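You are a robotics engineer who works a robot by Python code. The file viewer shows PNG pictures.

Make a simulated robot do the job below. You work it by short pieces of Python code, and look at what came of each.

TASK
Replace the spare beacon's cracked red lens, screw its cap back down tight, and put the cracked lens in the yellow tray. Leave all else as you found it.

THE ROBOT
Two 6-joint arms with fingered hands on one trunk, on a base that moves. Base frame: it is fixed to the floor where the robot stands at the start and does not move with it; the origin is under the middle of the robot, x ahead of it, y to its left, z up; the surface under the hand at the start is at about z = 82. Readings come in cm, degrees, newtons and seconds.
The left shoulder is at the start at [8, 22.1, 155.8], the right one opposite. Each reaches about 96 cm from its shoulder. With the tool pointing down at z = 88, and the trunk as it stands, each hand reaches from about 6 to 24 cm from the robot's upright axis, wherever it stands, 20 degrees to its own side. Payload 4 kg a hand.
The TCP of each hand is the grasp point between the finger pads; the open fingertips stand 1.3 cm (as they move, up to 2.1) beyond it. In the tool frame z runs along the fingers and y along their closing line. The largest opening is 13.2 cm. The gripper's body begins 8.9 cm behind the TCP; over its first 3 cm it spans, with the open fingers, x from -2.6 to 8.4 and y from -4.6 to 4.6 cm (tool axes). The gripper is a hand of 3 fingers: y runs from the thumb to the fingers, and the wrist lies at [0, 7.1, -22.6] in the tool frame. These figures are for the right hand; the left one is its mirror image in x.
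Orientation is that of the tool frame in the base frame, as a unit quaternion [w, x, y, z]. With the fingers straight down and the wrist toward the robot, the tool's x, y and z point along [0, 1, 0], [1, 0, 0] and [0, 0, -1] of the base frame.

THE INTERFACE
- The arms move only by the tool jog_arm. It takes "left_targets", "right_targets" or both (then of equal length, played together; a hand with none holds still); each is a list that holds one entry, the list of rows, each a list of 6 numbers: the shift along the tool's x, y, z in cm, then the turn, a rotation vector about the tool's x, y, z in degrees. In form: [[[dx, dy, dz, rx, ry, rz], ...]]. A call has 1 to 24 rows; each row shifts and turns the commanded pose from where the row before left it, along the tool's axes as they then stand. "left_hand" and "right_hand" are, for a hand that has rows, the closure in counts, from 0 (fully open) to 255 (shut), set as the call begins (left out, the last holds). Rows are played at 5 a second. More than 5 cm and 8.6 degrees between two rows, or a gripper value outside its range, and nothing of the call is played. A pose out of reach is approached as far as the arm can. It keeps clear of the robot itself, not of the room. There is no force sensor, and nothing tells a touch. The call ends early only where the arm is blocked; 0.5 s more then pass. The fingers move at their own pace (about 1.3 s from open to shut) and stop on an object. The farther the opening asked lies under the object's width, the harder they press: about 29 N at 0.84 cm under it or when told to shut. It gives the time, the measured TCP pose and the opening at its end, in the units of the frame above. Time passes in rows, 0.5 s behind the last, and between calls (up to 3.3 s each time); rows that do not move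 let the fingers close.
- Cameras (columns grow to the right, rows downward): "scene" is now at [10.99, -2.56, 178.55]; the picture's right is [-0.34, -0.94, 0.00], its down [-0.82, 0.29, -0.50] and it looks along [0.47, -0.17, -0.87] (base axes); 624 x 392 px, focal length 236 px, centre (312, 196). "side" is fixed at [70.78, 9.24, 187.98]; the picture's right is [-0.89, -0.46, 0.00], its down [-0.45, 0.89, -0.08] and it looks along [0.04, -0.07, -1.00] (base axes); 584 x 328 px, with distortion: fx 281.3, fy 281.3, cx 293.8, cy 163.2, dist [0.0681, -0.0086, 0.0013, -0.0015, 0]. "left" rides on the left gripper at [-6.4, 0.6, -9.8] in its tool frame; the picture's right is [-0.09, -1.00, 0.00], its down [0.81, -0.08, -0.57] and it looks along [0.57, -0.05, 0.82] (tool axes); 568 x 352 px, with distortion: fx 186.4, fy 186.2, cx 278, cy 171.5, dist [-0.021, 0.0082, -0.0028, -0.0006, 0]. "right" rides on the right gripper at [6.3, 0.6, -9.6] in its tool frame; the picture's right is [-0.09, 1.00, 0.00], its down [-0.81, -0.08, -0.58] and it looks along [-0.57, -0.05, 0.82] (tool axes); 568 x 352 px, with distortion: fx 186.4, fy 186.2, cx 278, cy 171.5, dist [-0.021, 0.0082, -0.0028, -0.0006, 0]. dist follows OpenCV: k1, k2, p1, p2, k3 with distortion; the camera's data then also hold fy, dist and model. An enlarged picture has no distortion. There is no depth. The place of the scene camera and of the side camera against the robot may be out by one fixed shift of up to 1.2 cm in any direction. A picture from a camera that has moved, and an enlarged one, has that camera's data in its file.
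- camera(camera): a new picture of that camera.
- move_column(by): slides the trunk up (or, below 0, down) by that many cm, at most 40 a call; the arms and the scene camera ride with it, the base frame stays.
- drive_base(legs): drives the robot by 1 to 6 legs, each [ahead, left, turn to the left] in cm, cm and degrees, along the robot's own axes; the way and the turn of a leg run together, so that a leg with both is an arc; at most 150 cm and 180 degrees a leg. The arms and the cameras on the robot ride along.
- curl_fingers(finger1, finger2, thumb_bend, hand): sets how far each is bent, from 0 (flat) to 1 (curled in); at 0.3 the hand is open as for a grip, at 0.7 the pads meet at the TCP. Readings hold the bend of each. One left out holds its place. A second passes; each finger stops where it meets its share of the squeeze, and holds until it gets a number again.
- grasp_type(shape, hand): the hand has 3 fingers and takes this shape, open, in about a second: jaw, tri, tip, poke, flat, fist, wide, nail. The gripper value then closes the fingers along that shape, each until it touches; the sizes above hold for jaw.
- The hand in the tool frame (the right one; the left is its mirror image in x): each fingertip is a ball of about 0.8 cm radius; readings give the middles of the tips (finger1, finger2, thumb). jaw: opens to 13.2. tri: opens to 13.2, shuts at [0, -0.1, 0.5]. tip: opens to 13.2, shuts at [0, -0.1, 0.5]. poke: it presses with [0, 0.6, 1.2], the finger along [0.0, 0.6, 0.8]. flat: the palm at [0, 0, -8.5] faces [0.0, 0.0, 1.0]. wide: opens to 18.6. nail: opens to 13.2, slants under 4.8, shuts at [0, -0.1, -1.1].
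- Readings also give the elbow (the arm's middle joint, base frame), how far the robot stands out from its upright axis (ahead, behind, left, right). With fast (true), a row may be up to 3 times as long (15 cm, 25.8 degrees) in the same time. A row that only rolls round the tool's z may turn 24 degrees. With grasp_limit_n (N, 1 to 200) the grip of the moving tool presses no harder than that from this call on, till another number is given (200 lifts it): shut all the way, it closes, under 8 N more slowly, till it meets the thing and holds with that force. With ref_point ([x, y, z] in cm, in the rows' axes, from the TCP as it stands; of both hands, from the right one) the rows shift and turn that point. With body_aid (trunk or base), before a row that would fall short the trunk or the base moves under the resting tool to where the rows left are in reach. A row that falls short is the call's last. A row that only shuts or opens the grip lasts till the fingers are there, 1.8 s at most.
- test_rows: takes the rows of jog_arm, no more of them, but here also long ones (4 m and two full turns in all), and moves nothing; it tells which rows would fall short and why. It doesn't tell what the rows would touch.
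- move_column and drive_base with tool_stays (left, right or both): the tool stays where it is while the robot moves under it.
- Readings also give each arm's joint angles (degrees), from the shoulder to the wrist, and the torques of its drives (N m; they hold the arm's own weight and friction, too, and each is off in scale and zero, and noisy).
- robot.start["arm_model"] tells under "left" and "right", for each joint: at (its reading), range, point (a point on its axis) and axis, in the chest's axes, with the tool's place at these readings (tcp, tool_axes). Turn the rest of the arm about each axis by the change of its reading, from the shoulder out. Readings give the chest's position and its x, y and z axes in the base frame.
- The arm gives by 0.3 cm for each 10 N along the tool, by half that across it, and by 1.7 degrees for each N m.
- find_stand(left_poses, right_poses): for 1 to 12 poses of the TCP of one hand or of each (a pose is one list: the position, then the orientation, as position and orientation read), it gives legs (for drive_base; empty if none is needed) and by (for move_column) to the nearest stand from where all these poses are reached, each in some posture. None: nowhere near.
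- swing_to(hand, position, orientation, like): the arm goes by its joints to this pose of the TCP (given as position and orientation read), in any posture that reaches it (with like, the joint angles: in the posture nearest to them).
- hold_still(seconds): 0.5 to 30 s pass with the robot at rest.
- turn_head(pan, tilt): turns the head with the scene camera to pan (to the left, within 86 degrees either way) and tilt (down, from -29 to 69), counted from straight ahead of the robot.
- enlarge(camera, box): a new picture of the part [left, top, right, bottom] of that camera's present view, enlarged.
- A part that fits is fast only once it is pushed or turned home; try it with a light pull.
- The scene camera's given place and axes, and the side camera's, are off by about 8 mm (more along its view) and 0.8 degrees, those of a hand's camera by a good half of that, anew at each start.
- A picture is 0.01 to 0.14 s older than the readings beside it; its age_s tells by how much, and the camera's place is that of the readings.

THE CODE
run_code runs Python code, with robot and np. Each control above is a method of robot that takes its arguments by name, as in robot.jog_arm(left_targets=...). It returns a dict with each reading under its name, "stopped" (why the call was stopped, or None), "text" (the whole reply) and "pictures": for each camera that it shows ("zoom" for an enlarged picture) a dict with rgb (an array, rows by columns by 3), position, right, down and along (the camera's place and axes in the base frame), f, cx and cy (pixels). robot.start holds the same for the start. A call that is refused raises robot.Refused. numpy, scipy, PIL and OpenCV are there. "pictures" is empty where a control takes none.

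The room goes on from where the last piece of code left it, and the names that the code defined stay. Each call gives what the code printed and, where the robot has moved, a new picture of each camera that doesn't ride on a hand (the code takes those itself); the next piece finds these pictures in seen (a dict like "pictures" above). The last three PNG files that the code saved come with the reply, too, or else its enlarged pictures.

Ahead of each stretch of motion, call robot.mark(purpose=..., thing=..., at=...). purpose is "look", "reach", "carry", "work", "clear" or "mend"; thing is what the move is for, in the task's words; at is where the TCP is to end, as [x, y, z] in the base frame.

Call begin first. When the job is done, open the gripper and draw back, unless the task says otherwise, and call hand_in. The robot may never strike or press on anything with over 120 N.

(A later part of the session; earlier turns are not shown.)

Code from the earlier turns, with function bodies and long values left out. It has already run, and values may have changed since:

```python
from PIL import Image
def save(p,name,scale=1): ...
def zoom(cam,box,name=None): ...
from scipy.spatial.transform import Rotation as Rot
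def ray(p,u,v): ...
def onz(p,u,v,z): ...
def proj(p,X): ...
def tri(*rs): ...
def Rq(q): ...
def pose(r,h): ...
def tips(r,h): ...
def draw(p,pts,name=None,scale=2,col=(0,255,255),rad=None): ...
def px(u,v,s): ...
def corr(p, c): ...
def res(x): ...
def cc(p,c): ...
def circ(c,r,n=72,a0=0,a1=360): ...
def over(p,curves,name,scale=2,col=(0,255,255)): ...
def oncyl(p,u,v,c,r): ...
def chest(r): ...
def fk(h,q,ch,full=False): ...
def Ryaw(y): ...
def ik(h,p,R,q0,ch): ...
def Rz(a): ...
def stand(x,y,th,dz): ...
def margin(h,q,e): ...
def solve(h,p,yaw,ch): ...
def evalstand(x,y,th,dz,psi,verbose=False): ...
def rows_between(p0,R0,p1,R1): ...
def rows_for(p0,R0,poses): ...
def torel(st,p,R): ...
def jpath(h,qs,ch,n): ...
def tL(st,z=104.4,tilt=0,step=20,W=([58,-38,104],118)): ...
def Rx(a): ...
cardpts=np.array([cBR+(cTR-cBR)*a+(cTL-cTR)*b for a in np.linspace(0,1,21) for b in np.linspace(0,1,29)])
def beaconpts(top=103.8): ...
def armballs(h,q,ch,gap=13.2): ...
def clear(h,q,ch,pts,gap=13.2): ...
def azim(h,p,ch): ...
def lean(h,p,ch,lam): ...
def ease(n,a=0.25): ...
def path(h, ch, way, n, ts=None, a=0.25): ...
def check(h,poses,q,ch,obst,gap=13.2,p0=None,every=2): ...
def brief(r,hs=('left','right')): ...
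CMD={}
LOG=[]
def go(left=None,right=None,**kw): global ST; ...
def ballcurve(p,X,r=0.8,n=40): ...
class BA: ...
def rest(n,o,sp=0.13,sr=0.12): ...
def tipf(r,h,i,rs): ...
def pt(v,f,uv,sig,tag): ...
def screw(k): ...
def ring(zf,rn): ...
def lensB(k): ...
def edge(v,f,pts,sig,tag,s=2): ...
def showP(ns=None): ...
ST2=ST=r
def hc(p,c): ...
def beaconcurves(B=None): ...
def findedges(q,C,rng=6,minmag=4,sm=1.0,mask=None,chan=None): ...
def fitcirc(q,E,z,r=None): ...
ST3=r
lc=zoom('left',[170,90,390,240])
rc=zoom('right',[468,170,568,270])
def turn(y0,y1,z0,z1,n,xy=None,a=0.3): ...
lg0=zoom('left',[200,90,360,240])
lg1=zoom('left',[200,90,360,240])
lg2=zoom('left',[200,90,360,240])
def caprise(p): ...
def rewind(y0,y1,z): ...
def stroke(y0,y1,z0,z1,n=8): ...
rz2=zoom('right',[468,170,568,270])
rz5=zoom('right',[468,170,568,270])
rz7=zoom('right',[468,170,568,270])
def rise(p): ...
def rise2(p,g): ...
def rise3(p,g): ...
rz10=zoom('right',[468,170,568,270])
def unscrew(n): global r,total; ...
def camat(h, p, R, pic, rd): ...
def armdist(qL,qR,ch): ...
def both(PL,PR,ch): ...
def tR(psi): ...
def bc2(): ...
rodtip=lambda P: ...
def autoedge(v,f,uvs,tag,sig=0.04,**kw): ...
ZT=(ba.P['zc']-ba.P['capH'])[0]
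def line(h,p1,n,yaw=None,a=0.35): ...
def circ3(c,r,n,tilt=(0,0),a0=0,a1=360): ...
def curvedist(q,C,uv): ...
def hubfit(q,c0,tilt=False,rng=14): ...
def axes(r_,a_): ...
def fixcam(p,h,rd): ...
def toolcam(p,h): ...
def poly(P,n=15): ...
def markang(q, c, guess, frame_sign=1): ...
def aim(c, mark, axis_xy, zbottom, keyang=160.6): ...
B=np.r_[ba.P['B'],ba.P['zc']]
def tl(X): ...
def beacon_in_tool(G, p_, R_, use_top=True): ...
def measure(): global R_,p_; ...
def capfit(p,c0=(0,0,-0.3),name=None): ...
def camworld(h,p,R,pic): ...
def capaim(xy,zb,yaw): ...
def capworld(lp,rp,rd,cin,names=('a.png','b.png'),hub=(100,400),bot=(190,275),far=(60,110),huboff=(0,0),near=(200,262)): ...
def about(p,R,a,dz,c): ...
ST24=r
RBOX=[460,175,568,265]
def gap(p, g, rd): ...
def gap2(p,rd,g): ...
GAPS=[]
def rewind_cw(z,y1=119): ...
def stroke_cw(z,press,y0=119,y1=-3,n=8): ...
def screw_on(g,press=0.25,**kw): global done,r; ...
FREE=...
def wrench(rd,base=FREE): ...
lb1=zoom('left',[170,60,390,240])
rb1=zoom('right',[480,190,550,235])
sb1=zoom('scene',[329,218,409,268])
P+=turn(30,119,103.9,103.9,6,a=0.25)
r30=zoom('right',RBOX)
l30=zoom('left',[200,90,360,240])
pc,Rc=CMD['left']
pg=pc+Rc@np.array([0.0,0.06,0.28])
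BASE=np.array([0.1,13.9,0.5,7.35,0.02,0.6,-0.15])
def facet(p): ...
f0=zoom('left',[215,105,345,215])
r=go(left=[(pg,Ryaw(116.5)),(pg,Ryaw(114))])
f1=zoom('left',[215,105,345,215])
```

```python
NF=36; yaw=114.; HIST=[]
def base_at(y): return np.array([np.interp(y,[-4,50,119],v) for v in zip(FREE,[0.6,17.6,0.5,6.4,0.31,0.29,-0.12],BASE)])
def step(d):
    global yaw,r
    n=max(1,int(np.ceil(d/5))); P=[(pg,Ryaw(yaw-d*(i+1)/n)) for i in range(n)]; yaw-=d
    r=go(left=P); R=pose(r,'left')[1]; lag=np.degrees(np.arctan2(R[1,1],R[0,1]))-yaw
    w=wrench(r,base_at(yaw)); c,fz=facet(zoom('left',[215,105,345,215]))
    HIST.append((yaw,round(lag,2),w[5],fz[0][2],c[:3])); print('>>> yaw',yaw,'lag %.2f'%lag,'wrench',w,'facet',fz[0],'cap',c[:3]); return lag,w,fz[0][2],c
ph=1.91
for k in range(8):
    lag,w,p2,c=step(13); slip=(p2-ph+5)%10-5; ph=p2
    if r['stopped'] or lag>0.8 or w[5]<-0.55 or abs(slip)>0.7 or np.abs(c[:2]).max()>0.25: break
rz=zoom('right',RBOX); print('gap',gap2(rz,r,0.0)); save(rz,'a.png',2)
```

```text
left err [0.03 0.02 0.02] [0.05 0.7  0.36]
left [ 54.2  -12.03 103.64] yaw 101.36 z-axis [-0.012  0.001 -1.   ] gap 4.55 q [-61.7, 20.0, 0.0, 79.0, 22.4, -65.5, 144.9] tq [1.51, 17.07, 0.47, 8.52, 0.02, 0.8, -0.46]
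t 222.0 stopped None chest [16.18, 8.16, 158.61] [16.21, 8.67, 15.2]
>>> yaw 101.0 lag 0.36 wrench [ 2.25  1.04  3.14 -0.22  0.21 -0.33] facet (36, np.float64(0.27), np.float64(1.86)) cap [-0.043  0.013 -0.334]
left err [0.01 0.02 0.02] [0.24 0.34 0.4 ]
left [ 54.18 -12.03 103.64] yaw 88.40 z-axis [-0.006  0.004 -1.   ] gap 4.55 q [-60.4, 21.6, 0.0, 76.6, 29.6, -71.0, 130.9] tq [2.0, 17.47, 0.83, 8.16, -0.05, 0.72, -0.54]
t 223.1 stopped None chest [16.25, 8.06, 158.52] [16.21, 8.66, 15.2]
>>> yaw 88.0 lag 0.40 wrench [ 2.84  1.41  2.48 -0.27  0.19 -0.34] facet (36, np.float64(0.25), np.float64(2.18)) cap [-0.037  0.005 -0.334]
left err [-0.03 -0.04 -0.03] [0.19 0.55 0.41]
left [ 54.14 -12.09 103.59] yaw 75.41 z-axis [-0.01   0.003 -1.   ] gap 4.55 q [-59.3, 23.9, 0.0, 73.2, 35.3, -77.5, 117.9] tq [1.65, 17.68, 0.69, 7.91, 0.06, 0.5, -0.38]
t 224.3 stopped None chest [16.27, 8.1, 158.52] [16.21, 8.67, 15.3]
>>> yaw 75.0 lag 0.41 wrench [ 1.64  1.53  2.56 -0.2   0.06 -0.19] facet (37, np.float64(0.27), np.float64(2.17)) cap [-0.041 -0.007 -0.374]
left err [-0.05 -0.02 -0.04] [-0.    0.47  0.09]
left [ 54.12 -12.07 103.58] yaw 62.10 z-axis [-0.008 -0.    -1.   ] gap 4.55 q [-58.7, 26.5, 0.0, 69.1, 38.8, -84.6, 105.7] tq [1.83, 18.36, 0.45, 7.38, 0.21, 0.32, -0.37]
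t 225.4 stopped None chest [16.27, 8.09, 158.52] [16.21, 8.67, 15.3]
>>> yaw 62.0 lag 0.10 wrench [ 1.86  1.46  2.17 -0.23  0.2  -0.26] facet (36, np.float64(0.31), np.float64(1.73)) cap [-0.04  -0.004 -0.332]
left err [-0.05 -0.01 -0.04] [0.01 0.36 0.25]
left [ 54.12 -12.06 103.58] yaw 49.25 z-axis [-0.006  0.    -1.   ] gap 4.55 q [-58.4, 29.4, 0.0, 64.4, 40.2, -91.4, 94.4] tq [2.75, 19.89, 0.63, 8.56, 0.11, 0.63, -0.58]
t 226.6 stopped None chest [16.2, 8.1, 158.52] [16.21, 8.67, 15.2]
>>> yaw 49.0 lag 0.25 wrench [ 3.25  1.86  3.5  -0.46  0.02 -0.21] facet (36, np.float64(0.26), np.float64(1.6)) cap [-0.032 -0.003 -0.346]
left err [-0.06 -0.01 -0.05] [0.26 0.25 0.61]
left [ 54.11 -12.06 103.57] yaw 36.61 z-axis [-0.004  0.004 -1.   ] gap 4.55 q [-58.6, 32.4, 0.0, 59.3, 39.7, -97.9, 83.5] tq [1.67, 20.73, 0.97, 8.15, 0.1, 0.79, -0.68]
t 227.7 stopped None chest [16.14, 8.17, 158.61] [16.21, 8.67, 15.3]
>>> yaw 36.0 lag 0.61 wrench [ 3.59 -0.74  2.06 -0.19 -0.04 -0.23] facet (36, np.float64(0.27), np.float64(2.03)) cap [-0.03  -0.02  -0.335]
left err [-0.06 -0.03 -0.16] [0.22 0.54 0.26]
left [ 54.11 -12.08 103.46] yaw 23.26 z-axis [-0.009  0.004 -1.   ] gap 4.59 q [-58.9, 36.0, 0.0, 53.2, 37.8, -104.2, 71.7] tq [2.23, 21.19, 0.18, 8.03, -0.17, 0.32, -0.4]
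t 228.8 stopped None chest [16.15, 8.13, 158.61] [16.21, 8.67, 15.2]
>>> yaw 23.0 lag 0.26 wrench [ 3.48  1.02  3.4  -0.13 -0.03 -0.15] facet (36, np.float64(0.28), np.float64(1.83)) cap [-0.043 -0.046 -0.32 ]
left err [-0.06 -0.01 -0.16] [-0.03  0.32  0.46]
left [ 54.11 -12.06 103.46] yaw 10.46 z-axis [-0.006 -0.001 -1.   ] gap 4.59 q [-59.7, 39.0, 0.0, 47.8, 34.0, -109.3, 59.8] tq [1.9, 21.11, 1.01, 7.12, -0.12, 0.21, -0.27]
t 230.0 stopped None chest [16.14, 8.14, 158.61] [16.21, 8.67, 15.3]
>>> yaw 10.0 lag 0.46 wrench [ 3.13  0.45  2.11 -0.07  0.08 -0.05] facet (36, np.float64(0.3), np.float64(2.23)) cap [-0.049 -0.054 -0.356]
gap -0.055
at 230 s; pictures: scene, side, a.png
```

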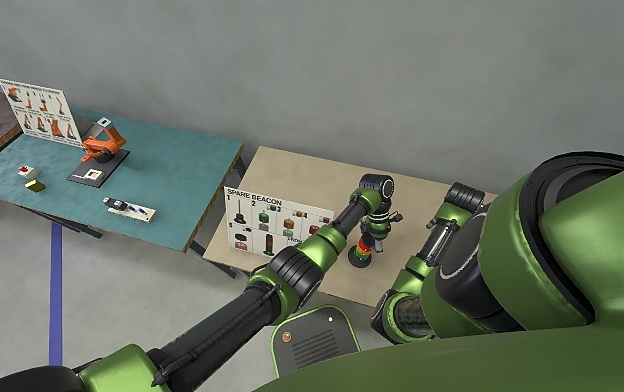

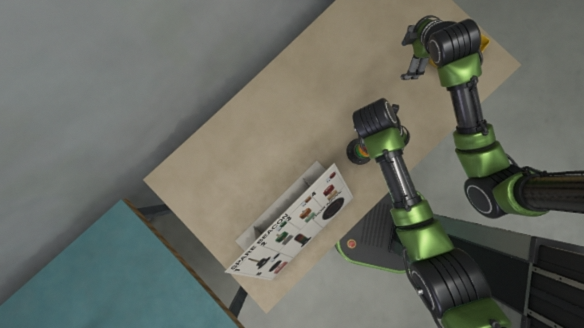

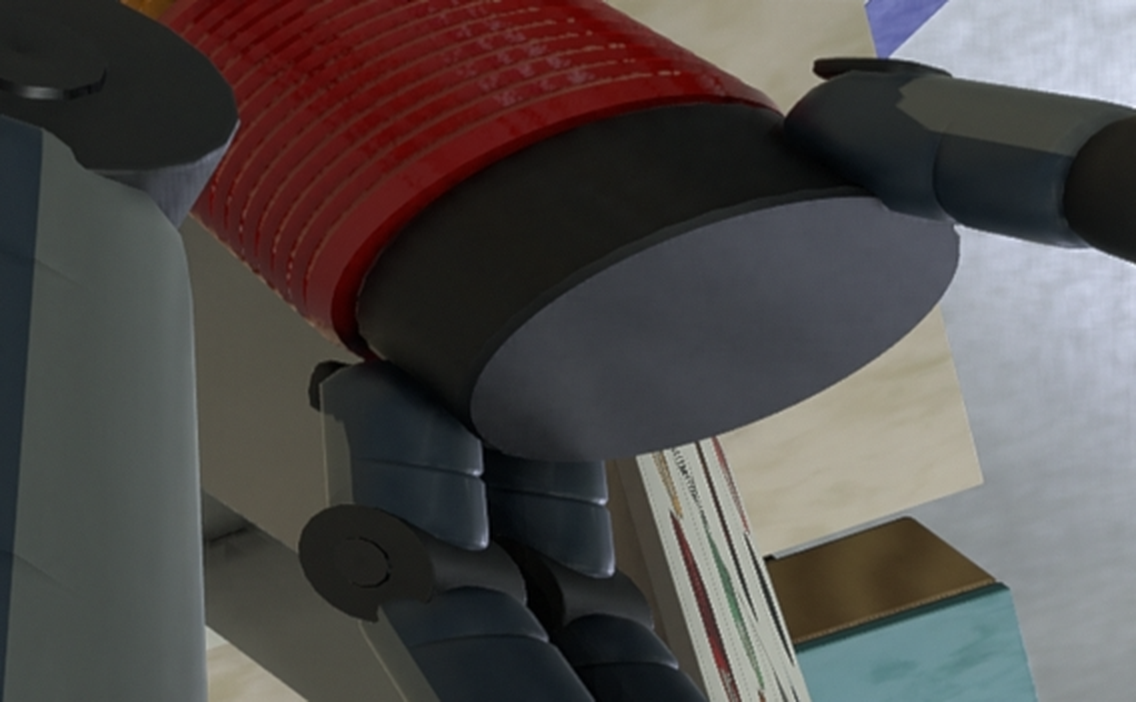

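```python
robot.mark(purpose='work',thing="the beacon's cap",at=[54.2,-12.1,103.65])
r=go(left=[CMD['left']]+turn(10,119,pg[2],pg[2]+0.1,7,xy=pg[:2],a=0.25),left_hand=112)
c,fz=facet(zoom('left',[215,105,345,215])); print(c,fz,'gap',gap2(zoom('right',RBOX),r,0.0))
pc,Rc=CMD['left']; adj=np.array([c[0]+0.03,c[1]-0.02,c[2]+0.28]); adj=np.clip(adj,-0.25,0.25); adj[np.abs(adj)<0.06]=0; print(adj)
pg=pc+Rc@adj
r=go(left=[(pg,Rc)]*5,left_hand=255) if np.any(adj) else go(left=[(pg,Rc)],left_hand=255)
c,fz=facet(zoom('left',[215,105,345,215])); print(c,fz); ph=fz[0][2]; yaw=119.
assert -0.5<c[2]<-0.1 and r['left_finger_gap']<4.7
for k in range(8):
    lag,w,p2,c=step(13); slip=(p2-ph+5)%10-5; ph=p2
    if r['stopped'] or lag>0.9 or w[5]<-0.6 or abs(slip)>0.8 or np.abs(c[:2]).max()>0.25: break
rz=zoom('right',RBOX); print('gap',gap2(rz,r,0.0)); save(rz,'a.png',2); save(zoom('left',[215,105,345,215]),'b.png',1)
```

```text
left err [ 0.06 -0.04  0.26] [0.05 0.25 0.43]
left [ 54.23 -12.09 103.98] yaw 119.43 z-axis [-0.004  0.001 -1.   ] gap 7.35 q [-63.9, 18.5, 0.0, 81.6, 9.0, -61.1, 166.6] tq [0.26, 13.92, 0.63, 7.46, -0.01, 0.68, -0.08]
t 233.0 stopped None chest [16.15, 8.21, 158.68] [16.21, 8.67, 15.3]
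[ 0.04  -0.042 -0.052  0.721 -0.02 ] [(36, np.float64(0.31), np.float64(1.22)), (36, np.float64(0.09), np.float64(-0.17))] gap -0.087
[ 0.07  -0.062  0.228]
left err [-0.02  0.12  0.15] [0.02 0.36 0.18]
left [ 54.12 -12.02 103.64] yaw 119.18 z-axis [-0.006  0.    -1.   ] gap 4.65 q [-64.1, 18.6, 0.0, 81.0, 8.9, -60.6, 166.6] tq [0.65, 14.44, 0.29, 6.97, -0.01, 0.34, -0.17]
t 234.5 stopped None chest [16.16, 8.22, 158.68] [16.21, 8.67, 15.2]
[-0.051  0.032 -0.383  1.84  -0.037] [(36, np.float64(0.28), np.float64(1.22)), (36, np.float64(0.08), np.float64(-0.95))]
left err [-0.02  0.07  0.12] [0.37 0.63 0.55]
left [ 54.12 -12.07 103.61] yaw 106.55 z-axis [-0.011  0.006 -1.   ] gap 4.62 q [-62.4, 19.7, 0.0, 79.5, 18.7, -63.9, 150.9] tq [0.78, 14.78, 0.43, 6.57, 0.22, 0.26, -0.13]
t 235.7 stopped None chest [16.2, 8.18, 158.68] [16.21, 8.67, 15.2]
>>> yaw 106.0 lag 0.55 wrench [ 0.76  0.56 -0.15 -0.04  0.41 -0.21] facet (36, np.float64(0.28), np.float64(1.02)) cap [-0.024  0.026 -0.372]
left err [-0.05  0.07  0.12] [0.22 0.46 0.44]
left [ 54.09 -12.07 103.61] yaw 93.44 z-axis [-0.008  0.004 -1.   ] gap 4.63 q [-60.9, 20.9, 0.0, 77.6, 27.0, -68.7, 136.1] tq [0.47, 14.15, 0.61, 6.3, 0.39, -0.13, 0.05]
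t 236.7 stopped None chest [16.36, 8.15, 158.59] [16.21, 8.67, 15.2]
>>> yaw 93.0 lag 0.44 wrench [-1.32  1.82  0.04 -0.14  0.27 -0.13] facet (36, np.float64(0.27), np.float64(0.99)) cap [-0.032  0.019 -0.378]
left err [ 0.06 -0.09  0.09] [0.05 0.57 0.6 ]
left [ 54.2  -12.23 103.58] yaw 80.60 z-axis [-0.01   0.001 -1.   ] gap 4.63 q [-59.8, 22.9, 0.0, 74.5, 33.3, -74.8, 122.8] tq [0.56, 14.6, 0.84, 6.63, 0.59, -0.25, 0.13]
t 237.9 stopped None chest [16.36, 8.17, 158.59] [16.21, 8.67, 15.3]
>>> yaw 80.0 lag 0.60 wrench [-2.28  2.71  1.17 -0.33  0.2  -0.09] facet (37, np.float64(0.24), np.float64(1.02)) cap [-0.036  0.027 -0.411]
left err [ 0.07 -0.09  0.09] [0.41 0.27 0.51]
left [ 54.21 -12.23 103.58] yaw 67.51 z-axis [-0.005  0.007 -1.   ] gap 4.61 q [-59.0, 25.5, 0.0, 70.5, 37.3, -81.6, 110.6] tq [1.7, 16.06, 0.29, 6.75, 0.22, 0.18, -0.3]
t 239.0 stopped None chest [16.16, 8.14, 158.59] [16.21, 8.67, 15.2]
>>> yaw 67.0 lag 0.51 wrench [ 0.76  2.21  0.13 -0.42  0.17 -0.23] facet (36, np.float64(0.26), np.float64(1.01)) cap [-0.008  0.016 -0.359]
left err [ 0.05 -0.09  0.09] [0.32 0.26 0.62]
left [ 54.19 -12.23 103.58] yaw 54.62 z-axis [-0.004  0.006 -1.   ] gap 4.64 q [-58.7, 28.3, 0.0, 66.1, 39.5, -88.5, 99.1] tq [0.24, 18.85, 0.61, 7.41, 0.59, 0.61, -0.5]
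t 240.1 stopped None chest [16.1, 8.22, 158.49] [16.21, 8.67, 15.3]
>>> yaw 54.0 lag 0.62 wrench [ 0.89 -1.53  1.06 -0.13  0.01 -0.24] facet (36, np.float64(0.25), np.float64(0.65)) cap [-0.003  0.026 -0.364]
left err [ 0.03 -0.06  0.1 ] [0.25 0.27 0.33]
left [ 54.17 -12.2  103.59] yaw 41.33 z-axis [-0.005  0.004 -1.   ] gap 4.66 q [-58.6, 31.3, 0.0, 61.2, 40.0, -95.5, 87.7] tq [1.68, 19.64, 0.67, 7.6, 0.42, 0.19, -0.36]
t 241.2 stopped None chest [16.16, 8.16, 158.52] [16.21, 8.66, 15.2]
>>> yaw 41.0 lag 0.33 wrench [ 1.44  1.25  3.14 -0.31  0.15 -0.18] facet (36, np.float64(0.29), np.float64(0.59)) cap [-0.009 -0.003 -0.361]
left err [ 0.03 -0.06  0.1 ] [0.02 0.26 0.66]
left [ 54.17 -12.2  103.59] yaw 28.66 z-axis [-0.004  0.    -1.   ] gap 4.66 q [-58.9, 34.5, 0.0, 55.7, 38.8, -101.6, 76.4] tq [-0.17, 21.77, 0.58, 7.89, 0.6, 0.42, -0.72]
t 242.4 stopped None chest [16.16, 8.19, 158.58] [16.21, 8.67, 15.3]
>>> yaw 28.0 lag 0.66 wrench [ 1.65 -2.56  3.18  0.04 -0.   -0.41] facet (36, np.float64(0.27), np.float64(0.71)) cap [-0.004 -0.008 -0.342]
left err [ 0.    0.07 -0.03] [0.14 0.18 0.69]
left [ 54.14 -12.07 103.46] yaw 15.69 z-axis [-0.003  0.002 -1.   ] gap 4.66 q [-59.5, 37.8, 0.0, 49.8, 35.6, -107.0, 64.8] tq [0.08, 21.48, 0.77, 7.71, 0.36, 0.47, -0.82]
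t 243.5 stopped None chest [16.13, 8.19, 158.58] [16.21, 8.67, 15.3]
>>> yaw 15.0 lag 0.69 wrench [ 2.35 -2.46  1.74 -0.04 -0.03 -0.44] facet (36, np.float64(0.3), np.float64(0.32)) cap [-0.016 -0.013 -0.367]
gap -0.074
at 244 s; pictures: scene, side, a.png, b.png
```

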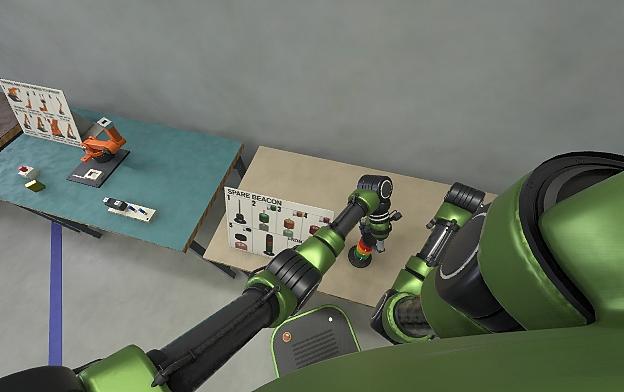

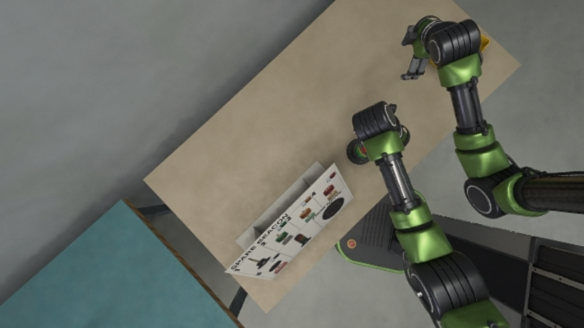

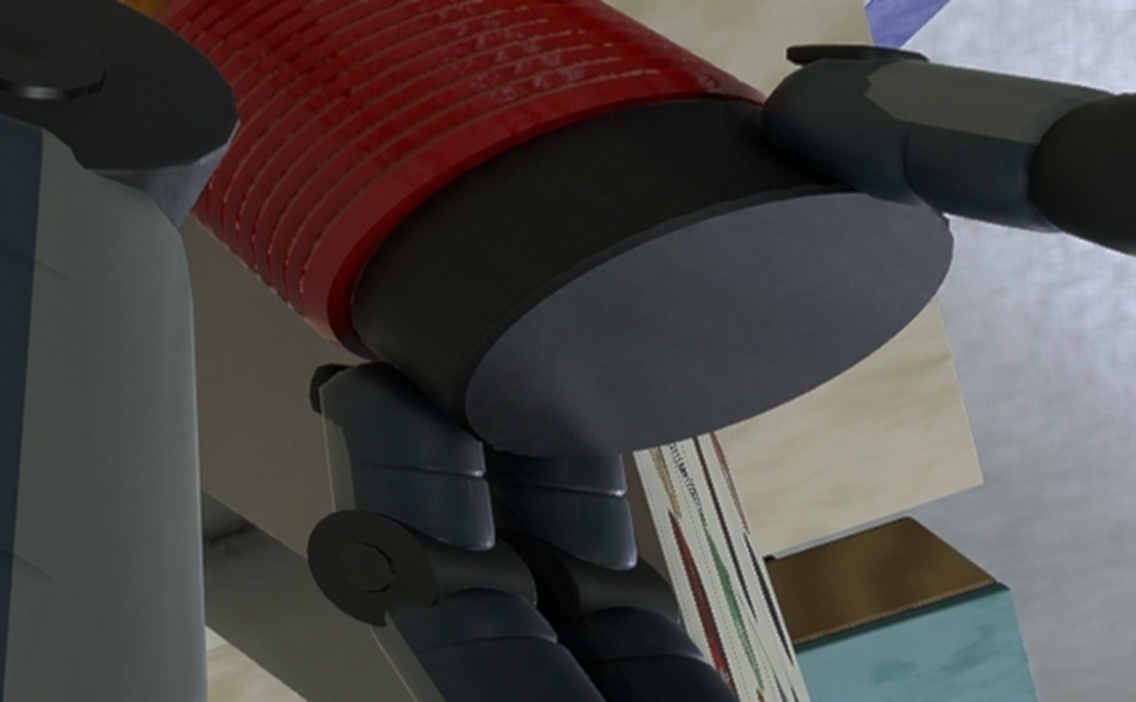

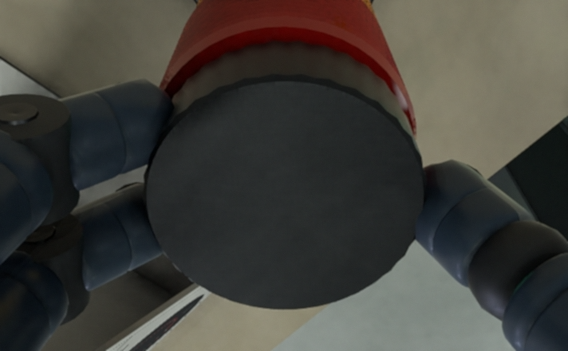

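```python
def gap3(p,g,show=None):
    q=hc(p,'right') if 'raw' in p else None
    q=camworld('right',*pose(POS[id(p)],'right'),p); zs=[]; Cs=[]
    specs=((lambda dz:circ([B[0],B[1],B[2]+g+dz],2.58,25,235,285),[-1,0,2],2),(lambda dz:circ([B[0],B[1],ZT+dz],2.79,25,235,285),[1,0,0],0.8),(lambda dz:circ([B[0],B[1],ZT+g+0.06+dz],2.68,25,235,285),[1,-1,0],1.5))
    dz=0
    for F,ch,mm in specs:
        C=F(dz); E=findedges(q,C,rng=10 if not zs else 3,minmag=mm,chan=ch); r_=np.hypot(*(C[0]-B)[:2])
        z=np.nanmedian([oncyl(q,u,v,B,r_)[0][2] for u,v in E]) if len(E) else np.nan
        if not zs: dz=z-C[0,2]
        zs.append(z); Cs.append(E)
    return round(zs[0]-zs[1]-1.7,3),round(zs[2]-zs[1],3),[len(E) for E in Cs]
POS={id(p):ST3 for p in (rc,rz2,rz5,rz7,rz10)}
for a,p in ((0,rc),(123,rz2),(369,rz5)): print(a,gap3(p,a/360*0.125))
POS[id(rz)]=r; print('now',gap3(rz,0))
for a,m,p in GAPS[-4:-1]: POS[id(p)]=ST24; print(a,gap3(p,m-0.03))
for k in range(2):
    lag,w,p2,c=step(9); slip=(p2-ph+5)%10-5; ph=p2
    if r['stopped'] or lag>1.3 or w[5]<-0.8 or abs(slip)>0.8 or np.abs(c[:2]).max()>0.25: break
rzz=zoom('right',RBOX); POS[id(rzz)]=r; print('now',gap3(rzz,0))
rbig=zoom('right',[480,180,525,215]); save(rbig,'a.png',2)
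im=np.asarray(rc['rgb']).astype(np.uint8)[20:220,330:568]; Image.fromarray(im).resize((1190,1000),Image.LANCZOS).save('b.png')
```

```text
0 (np.float64(-0.003), np.float64(nan), [20, 22, 0])
123 (np.float64(0.003), np.float64(nan), [19, 2, 0])
369 (np.float64(0.113), np.float64(0.138), [18, 3, 1])
now (np.float64(-0.035), np.float64(-0.02), [25, 24, 2])
970 (np.float64(0.155), np.float64(0.185), [25, 16, 2])
1092 (np.float64(0.11), np.float64(nan), [25, 16, 0])
1214 (np.float64(0.067), np.float64(nan), [25, 5, 0])
left err [-0.01  0.1  -0.03] [0.14 0.33 1.06]
left [ 54.13 -12.04 103.46] yaw 7.06 z-axis [-0.006  0.003 -1.   ] gap 4.66 q [-60.0, 40.0, 0.0, 45.9, 32.6, -110.2, 56.7] tq [0.22, 21.63, 0.76, 7.94, 0.45, 0.33, -0.99]
t 244.5 stopped None chest [16.16, 8.17, 158.58] [16.21, 8.67, 15.3]
>>> yaw 6.0 lag 1.06 wrench [ 2.43 -2.05  2.04 -0.25  0.05 -0.56] facet (36, np.float64(0.29), np.float64(-0.38)) cap [-0.034 -0.024 -0.419]
left err [0.13 0.21 0.02] [0.01 0.32 1.06]
left [ 54.27 -11.93 103.51] yaw -1.94 z-axis [-0.006  0.    -1.   ] gap 4.65 q [-60.7, 42.2, 0.0, 42.1, 28.8, -112.9, 47.9] tq [0.08, 22.43, 0.69, 8.06, 0.35, 0.14, -0.88]
t 245.5 stopped None chest [16.18, 8.17, 158.58] [16.21, 8.67, 15.3]
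>>> yaw -3.0 lag 1.06 wrench [ 2.21 -1.88  3.2  -0.15  0.   -0.54] facet (36, np.float64(0.3), np.float64(-1.59)) cap [-0.076 -0.068 -0.398]
now (np.float64(-0.034), np.float64(-0.02), [25, 25, 1])
at 245 s; pictures: scene, side, a.png, b.png
```

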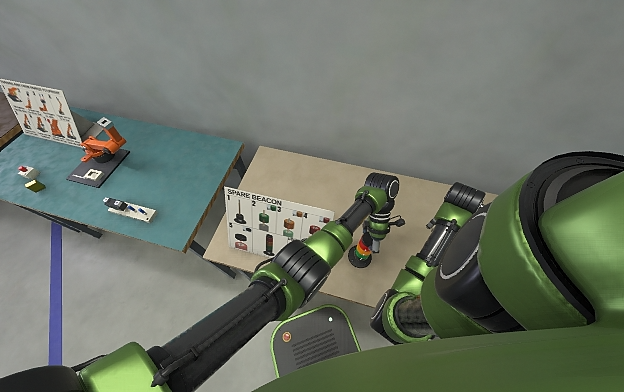

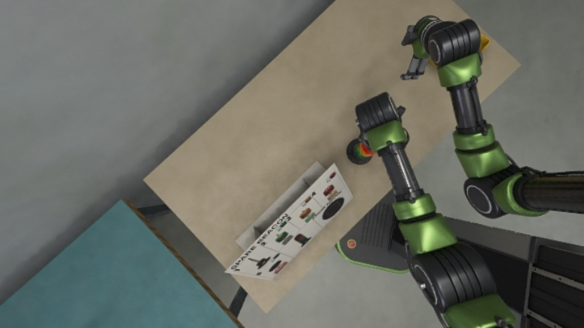

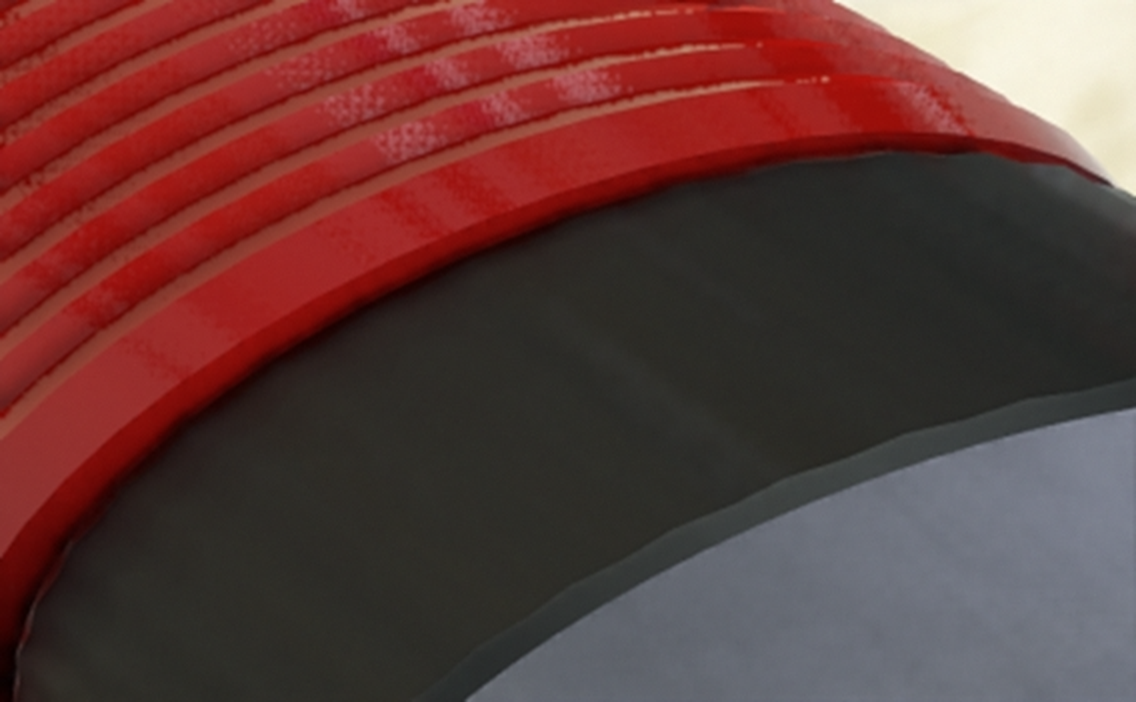

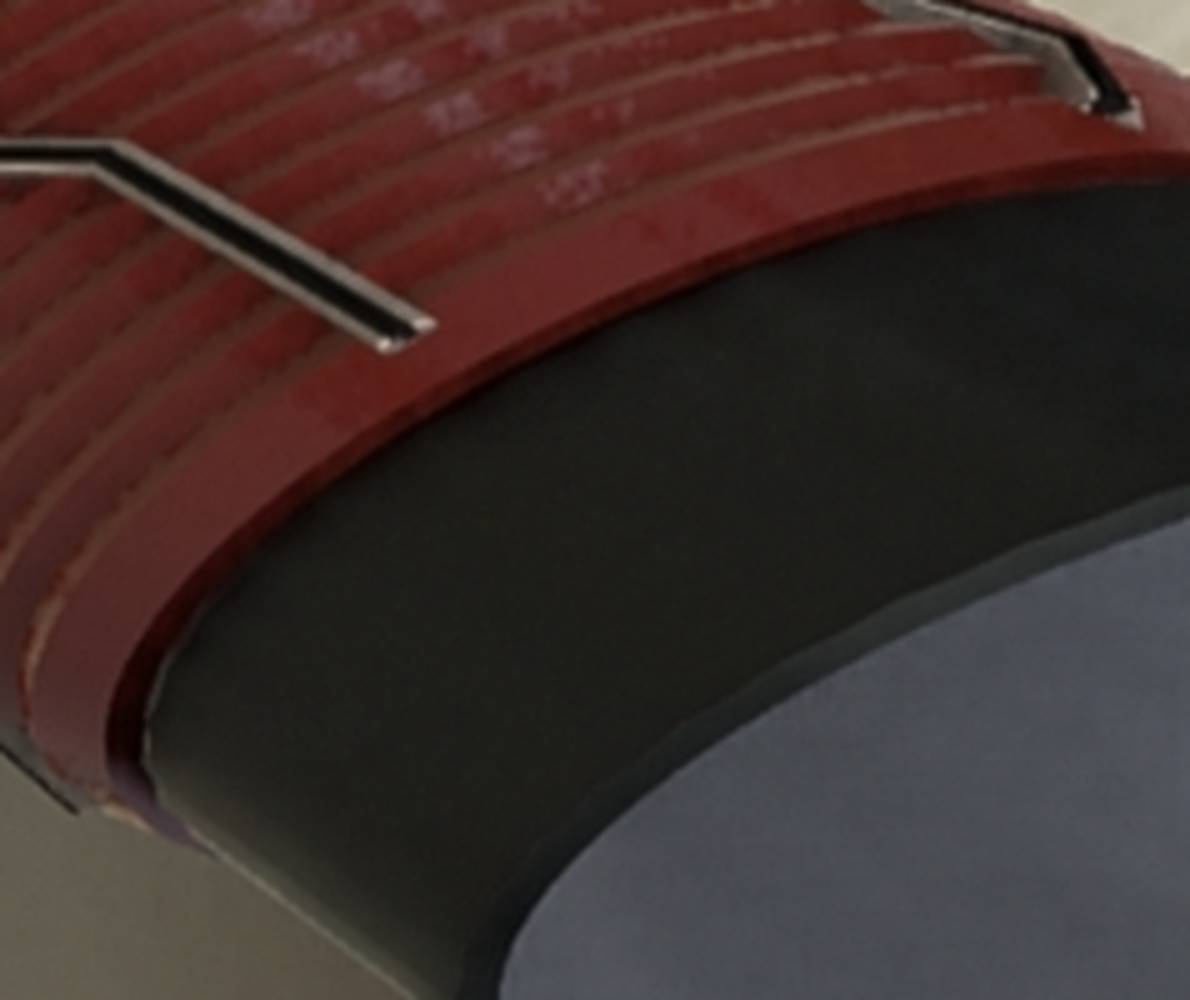

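```python
r=go(left=[CMD['left']]+turn(-3,85,pg[2],pg[2]-0.05,6,xy=pg[:2],a=0.25),left_hand=112)
c,fz=facet(zoom('left',[215,105,345,215])); print(c,fz)
pc,Rc=CMD['left']; adj=np.array([c[0]+0.03,c[1]-0.02,c[2]+0.3]); adj=np.clip(adj,-0.25,0.25); adj[np.abs(adj)<0.1]=0; print(adj)
pg=pc+Rc@adj
r=go(left=[(pg,Rc)]*7,left_hand=255) if np.any(adj) else go(left=[(pg,Rc)],left_hand=255)
c,fz=facet(zoom('left',[215,105,345,215])); print(c,fz); ph=fz[0][2]; yaw=85.
assert -0.55<c[2]<-0.1 and r['left_finger_gap']<4.75
for k in range(8):
    lag,w,p2,c=step(7); slip=-((p2-ph+8)%10-8); ph=p2; print('slip %.1f'%slip)
    if r['stopped'] or lag>2.2 or w[5]<-1.2 or slip>3.5 or np.abs(c[:2]).max()>0.25: break
save(zoom('left',[215,105,345,215]),'b.png',1)
```

```text
left err [-0.02 -0.01  0.08] [0.02 0.46 0.41]
left [ 54.12 -12.15 103.52] yaw 85.41 z-axis [-0.008  0.    -1.   ] gap 7.28 q [-60.2, 22.1, 0.0, 75.6, 31.3, -72.2, 127.5] tq [0.77, 14.89, 0.34, 7.39, 0.22, 0.51, -0.07]
t 248.3 stopped None chest [16.17, 8.14, 158.58] [16.21, 8.67, 15.3]
[-0.074  0.099 -0.385  0.102 -0.4  ] [(36, np.float64(0.28), np.float64(-4.54)), (20, np.float64(0.1), np.float64(-4.38))]
[0. 0. 0.]
left err [-0.01 -0.11 -0.13] [0.24 0.33 0.3 ]
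left [ 54.13 -12.25 103.31] yaw 85.30 z-axis [-0.006  0.004 -1.   ] gap 4.62 q [-60.2, 22.1, 0.0, 75.5, 31.2, -72.2, 127.4] tq [1.27, 15.72, 0.78, 7.35, 0.06, 0.38, -0.19]
t 250.2 stopped None chest [16.12, 8.01, 158.61] [16.21, 8.67, 15.2]
[-0.094  0.094 -0.469  0.282 -0.444] [(36, np.float64(0.28), np.float64(-4.77)), (20, np.float64(0.08), np.float64(4.42))]
left err [-0.02 -0.08 -0.13] [0.2  0.79 1.09]
left [ 54.12 -12.22 103.31] yaw 79.09 z-axis [-0.014  0.003 -1.   ] gap 4.6 q [-59.6, 23.3, 0.0, 73.7, 34.0, -75.4, 121.3] tq [1.44, 18.35, 0.61, 8.12, 0.07, 0.64, -1.06]
t 251.2 stopped None chest [16.12, 8.15, 158.57] [16.21, 8.67, 15.3]
>>> yaw 78.0 lag 1.09 wrench [ 3.59  0.27  1.78 -0.28  0.14 -0.86] facet (36, np.float64(0.27), np.float64(3.54)) cap [-0.092  0.067 -0.476]
slip 1.7
left err [-0.04 -0.06 -0.13] [0.32 0.53 1.39]
left [ 54.1  -12.2  103.31] yaw 72.39 z-axis [-0.009  0.005 -1.   ] gap 4.59 q [-59.2, 24.5, 0.0, 71.8, 36.1, -78.9, 115.0] tq [1.82, 18.2, 0.62, 8.07, -0.06, 0.61, -1.12]
t 252.0 stopped None chest [16.12, 8.13, 158.57] [16.21, 8.67, 15.2]
>>> yaw 71.0 lag 1.39 wrench [ 3.79  0.87  1.3  -0.36  0.05 -0.83] facet (36, np.float64(0.3), np.float64(2.69)) cap [-0.095  0.044 -0.427]
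slip 0.8
left err [-0.1  -0.   -0.02] [0.24 0.53 1.51]
left [ 54.04 -12.14 103.42] yaw 65.51 z-axis [-0.009  0.004 -1.   ] gap 4.59 q [-58.9, 25.9, 0.0, 69.7, 38.0, -82.6, 108.6] tq [1.76, 17.97, 0.58, 8.54, -0.16, 0.42, -1.2]
t 252.9 stopped None chest [16.09, 8.14, 158.57] [16.21, 8.67, 15.2]
>>> yaw 64.0 lag 1.51 wrench [ 2.94  1.95  1.97 -0.42 -0.22 -0.86] facet (36, np.float64(0.26), np.float64(2.01)) cap [-0.101  0.037 -0.414]
slip 0.7
left err [-0.1   0.01 -0.01] [0.42 0.59 1.9 ]
left [ 54.04 -12.13 103.43] yaw 58.90 z-axis [-0.011  0.007 -1.   ] gap 4.59 q [-58.7, 27.4, 0.0, 67.4, 39.1, -86.2, 102.9] tq [0.8, 20.15, 0.81, 8.68, 0.15, 0.45, -1.3]
t 253.9 stopped None chest [16.13, 8.18, 158.57] [16.21, 8.67, 15.3]
>>> yaw 57.0 lag 1.90 wrench [ 3.17 -0.4   3.   -0.16 -0.14 -1.02] facet (36, np.float64(0.29), np.float64(1.13)) cap [-0.093  0.047 -0.413]
slip 0.9
left err [-0.11  0.05 -0.03] [0.2  0.54 2.08]
left [ 54.03 -12.09 103.41] yaw 52.08 z-axis [-0.009  0.003 -1.   ] gap 4.61 q [-58.5, 28.8, 0.0, 65.0, 40.1, -89.8, 96.8] tq [1.08, 20.19, 0.63, 8.27, 0.18, 0.51, -1.64]
t 254.8 stopped None chest [16.17, 8.22, 158.6] [16.21, 8.67, 15.3]
>>> yaw 50.0 lag 2.08 wrench [ 4.47 -0.99  1.12 -0.35 -0.01 -1.3 ] facet (36, np.float64(0.28), np.float64(-0.3)) cap [-0.108  0.035 -0.446]
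slip 1.4
at 255 s; pictures: scene, side, b.png
```

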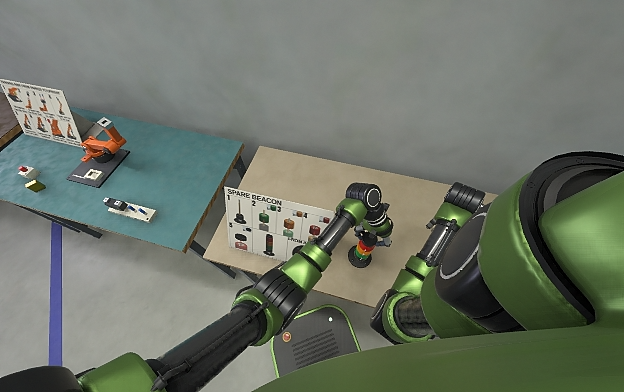

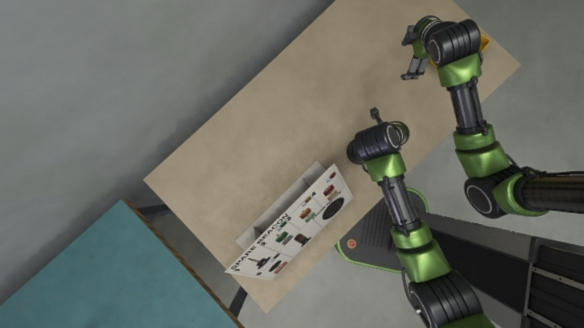

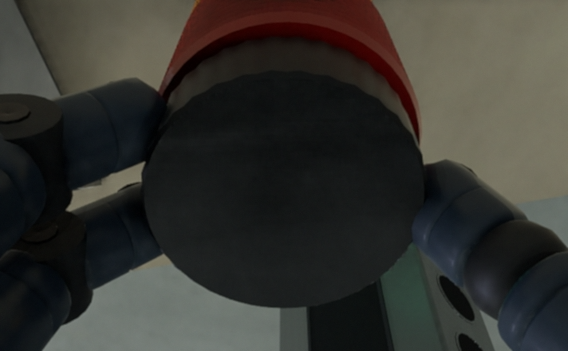

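```python
for n,p in (('gripped, as found',lg0),('after 24',lg1),('after 123',lg2)): print(n,facet(p)[1])
x=[y for y in LOG if abs(y['t']-17.5)<0.06][0]; print('after 24 deg',wrench(x,base_at(20)))
x=[y for y in LOG if abs(y['t']-19.7)<0.06][0]; print('after 123 deg',wrench(x,base_at(119)))
print([(h[0],h[1],float(h[2])) for h in HIST[-12:]])
rz4_=zoom('right',RBOX); POS[id(rz4_)]=r; print('now',gap3(rz4_,0))
```

```text
gripped, as found [(49, np.float64(0.0), np.float64(3.79)), (25, np.float64(0.13), np.float64(-4.62))]
code72:12: RankWarning: Polyfit may be poorly conditioned
  d=d-np.polyval(np.polyfit(A,d,4),A); N=np.arange(20,50); amp=np.array([np.mean(d*np.exp(1j*n*np.radians(A))) for n in N])
after 24 [(20, np.float64(0.0), np.float64(0.4)), (33, np.float64(0.05), np.float64(-4.34))]
after 123 [(49, np.float64(0.03), np.float64(-3.7)), (37, np.float64(0.05), np.float64(4.6))]
after 24 deg [ 1.18 -1.23  1.11 -0.28 -0.08  0.07]
after 123 deg [-1.12 -2.04  3.11 -0.04 -0.05  0.27]
[(67.0, np.float64(0.51), -0.23), (54.0, np.float64(0.62), -0.24), (41.0, np.float64(0.33), -0.18), (28.0, np.float64(0.66), -0.41), (15.0, np.float64(0.69), -0.44), (6.0, np.float64(1.06), -0.56), (-3.0, np.float64(1.06), -0.54), (78.0, np.float64(1.09), -0.86), (71.0, np.float64(1.39), -0.83), (64.0, np.float64(1.51), -0.86), (57.0, np.float64(1.9), -1.02), (50.0, np.float64(2.08), -1.3)]
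now (np.float64(-0.037), np.float64(nan), [24, 17, 0])
at 255 s; pictures: 344_zoom.png
```

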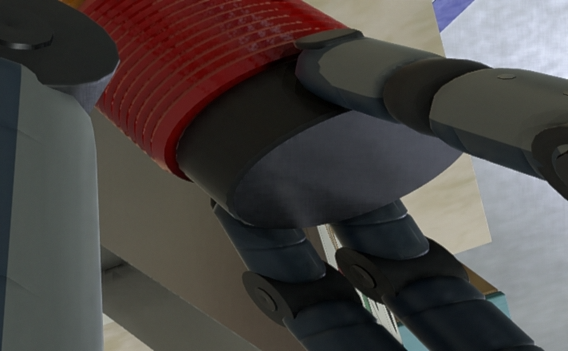

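```python
ch2=chest(ST); pc,Rc=CMD['left']; END=[46.5,4,111]
PL=[(pc,Ryaw(51.5))]*2+path('left',ch2,[[*pc,51.5,0],[pc[0],pc[1],107.2,53,0],[52,-7.5,110,66,0],[*END,88,0]],13)
OB4={'card':cardpts,'beacon':beaconpts(103.9)}
check('left',PL,ST['left_joint angles'],ch2,OB4,gap=9,p0=CMD['left'],every=2)
t=robot.test_rows(left_targets=[rows_for(*CMD['left'],PL)])['text']; print(t); assert t.startswith('every')
robot.mark(purpose='clear',thing="the beacon's cap",at=END)
r=go(left=PL,left_hand=60)
e1=zoom('scene',[325,215,405,275]); save(e1,'a.png',2)
e2=zoom('right',[400,110,568,260]); save(e2,'b.png',2)
e3=zoom('side',[200,0,540,300]); save(e3,'c.png',2)
```

```text
2 [ 54.1 -12.1 103.4] [-58  29   0  64  40 -90  96] 0.0 step 0.0 0.0 card 7.7 fing beacon 1.6 fing
4 [ 54.1 -12.1 106.4] [-58  29   0  70  40 -93 100] 0.0 step 2.1 0.7 card 7.9 fing beacon 2.5 fing
6 [ 53.4 -10.6 109. ] [-58  25   0  80  40 -95 108] 0.0 step 1.8 4.0 card 7.5 fing beacon 4.4 fing
8 [ 51.8  -7.  110.1] [-56  18   0  92  38 -95 117] 0.0 step 1.9 4.2 card 7.1 fing beacon 5.5 fing
10 [ 50.2  -3.6 110.6] [-55  12   0 101  36 -94 123] 0.0 step 2.0 3.7 card 8.9 fing beacon 6.7 fing
12 [ 48.3   0.2 110.9] [-53   6   0 110  34 -93 128] 0.0 step 2.2 3.5 card 12.0 fing beacon 8.8 fing
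14 [ 46.8   3.5 111. ] [-51   0   0 117  33 -93 132] 0.0 step 1.6 2.2 card 14.7 fing beacon 11.3 fing
15 [ 46.5   4.  111. ] [-50  -1   0 118  33 -92 132] 0.0 step 0.6 0.8 card 14.7 fing beacon 11.7 fing
every row is in reach
left fingertips at the last pose, as now bent (base frame): [[47.8, 7.0, 110.6], [45.4, 6.9, 110.6], [46.4, 0.9, 110.8]]
left err [-0.18  0.02  0.07] [-0.22  0.46  0.28]
left [ 46.32   4.02 111.07] yaw 88.28 z-axis [-0.008 -0.004 -1.   ] gap 10.02 q [-50.8, -0.7, 0.0, 118.6, 32.7, -92.4, 132.9] tq [1.03, 7.73, 0.62, 6.92, 0.16, 0.4, -0.05]
t 258.2 stopped None chest [16.08, 8.39, 158.42] [16.21, 8.67, 15.2]
at 258 s; pictures: scene, side, a.png, b.png, c.png
```

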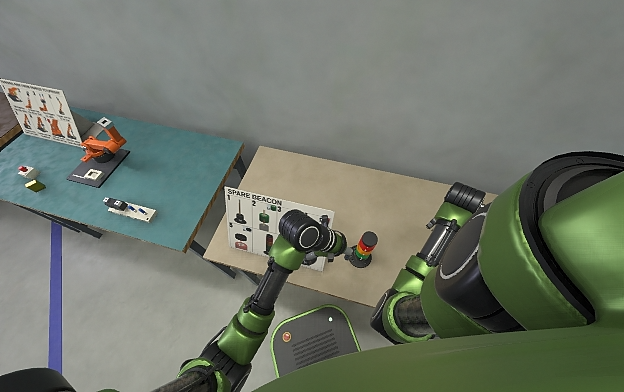

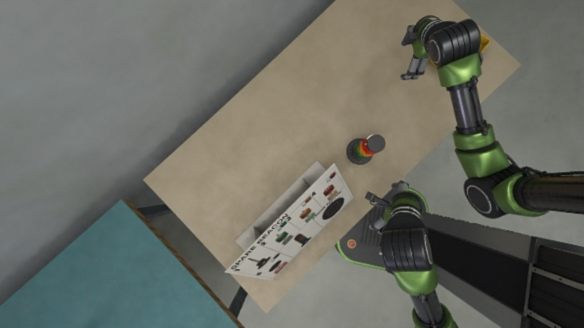

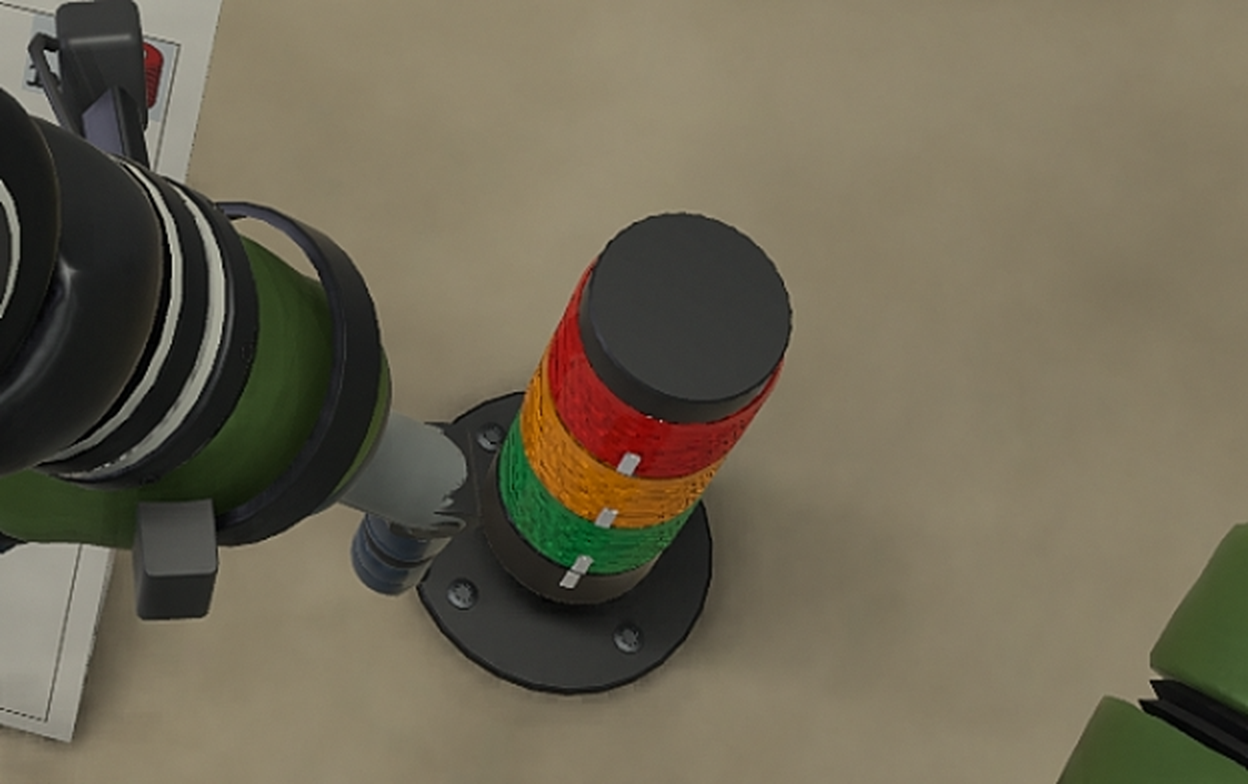

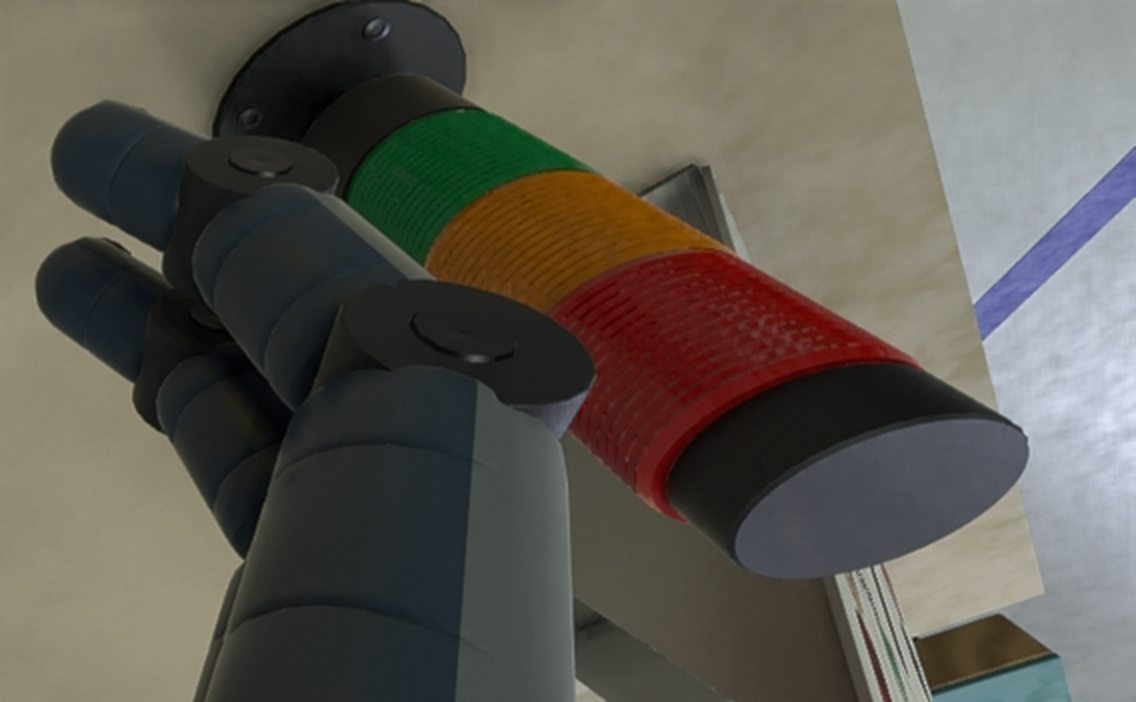

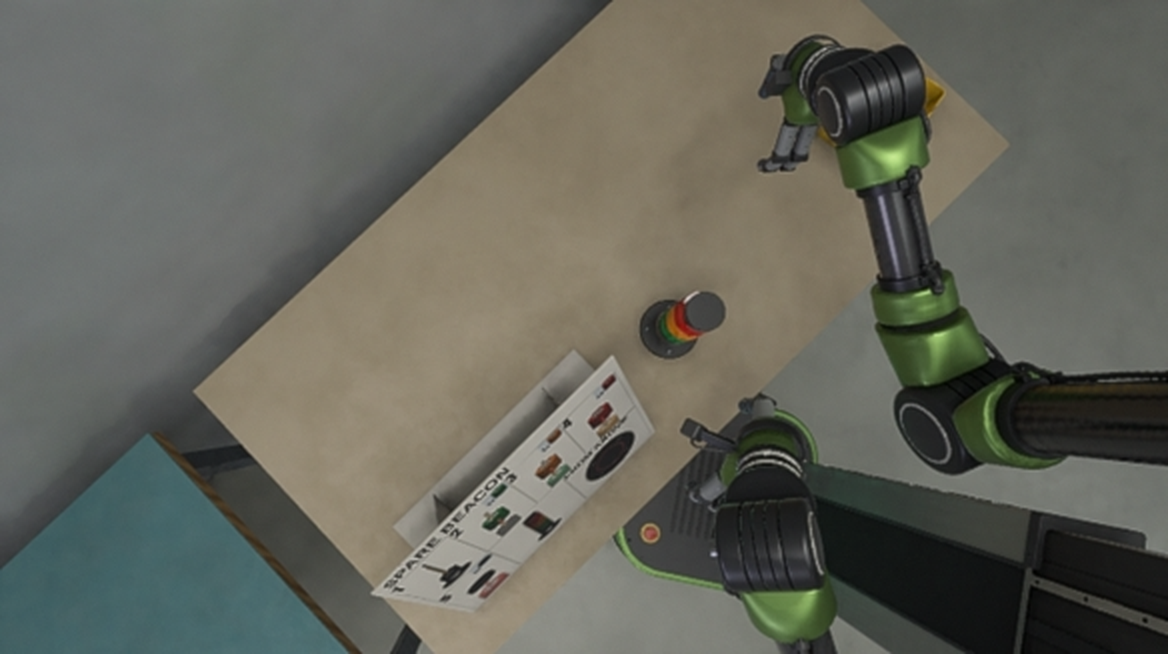

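Request:
hand_in()

```text
Handed in.
```

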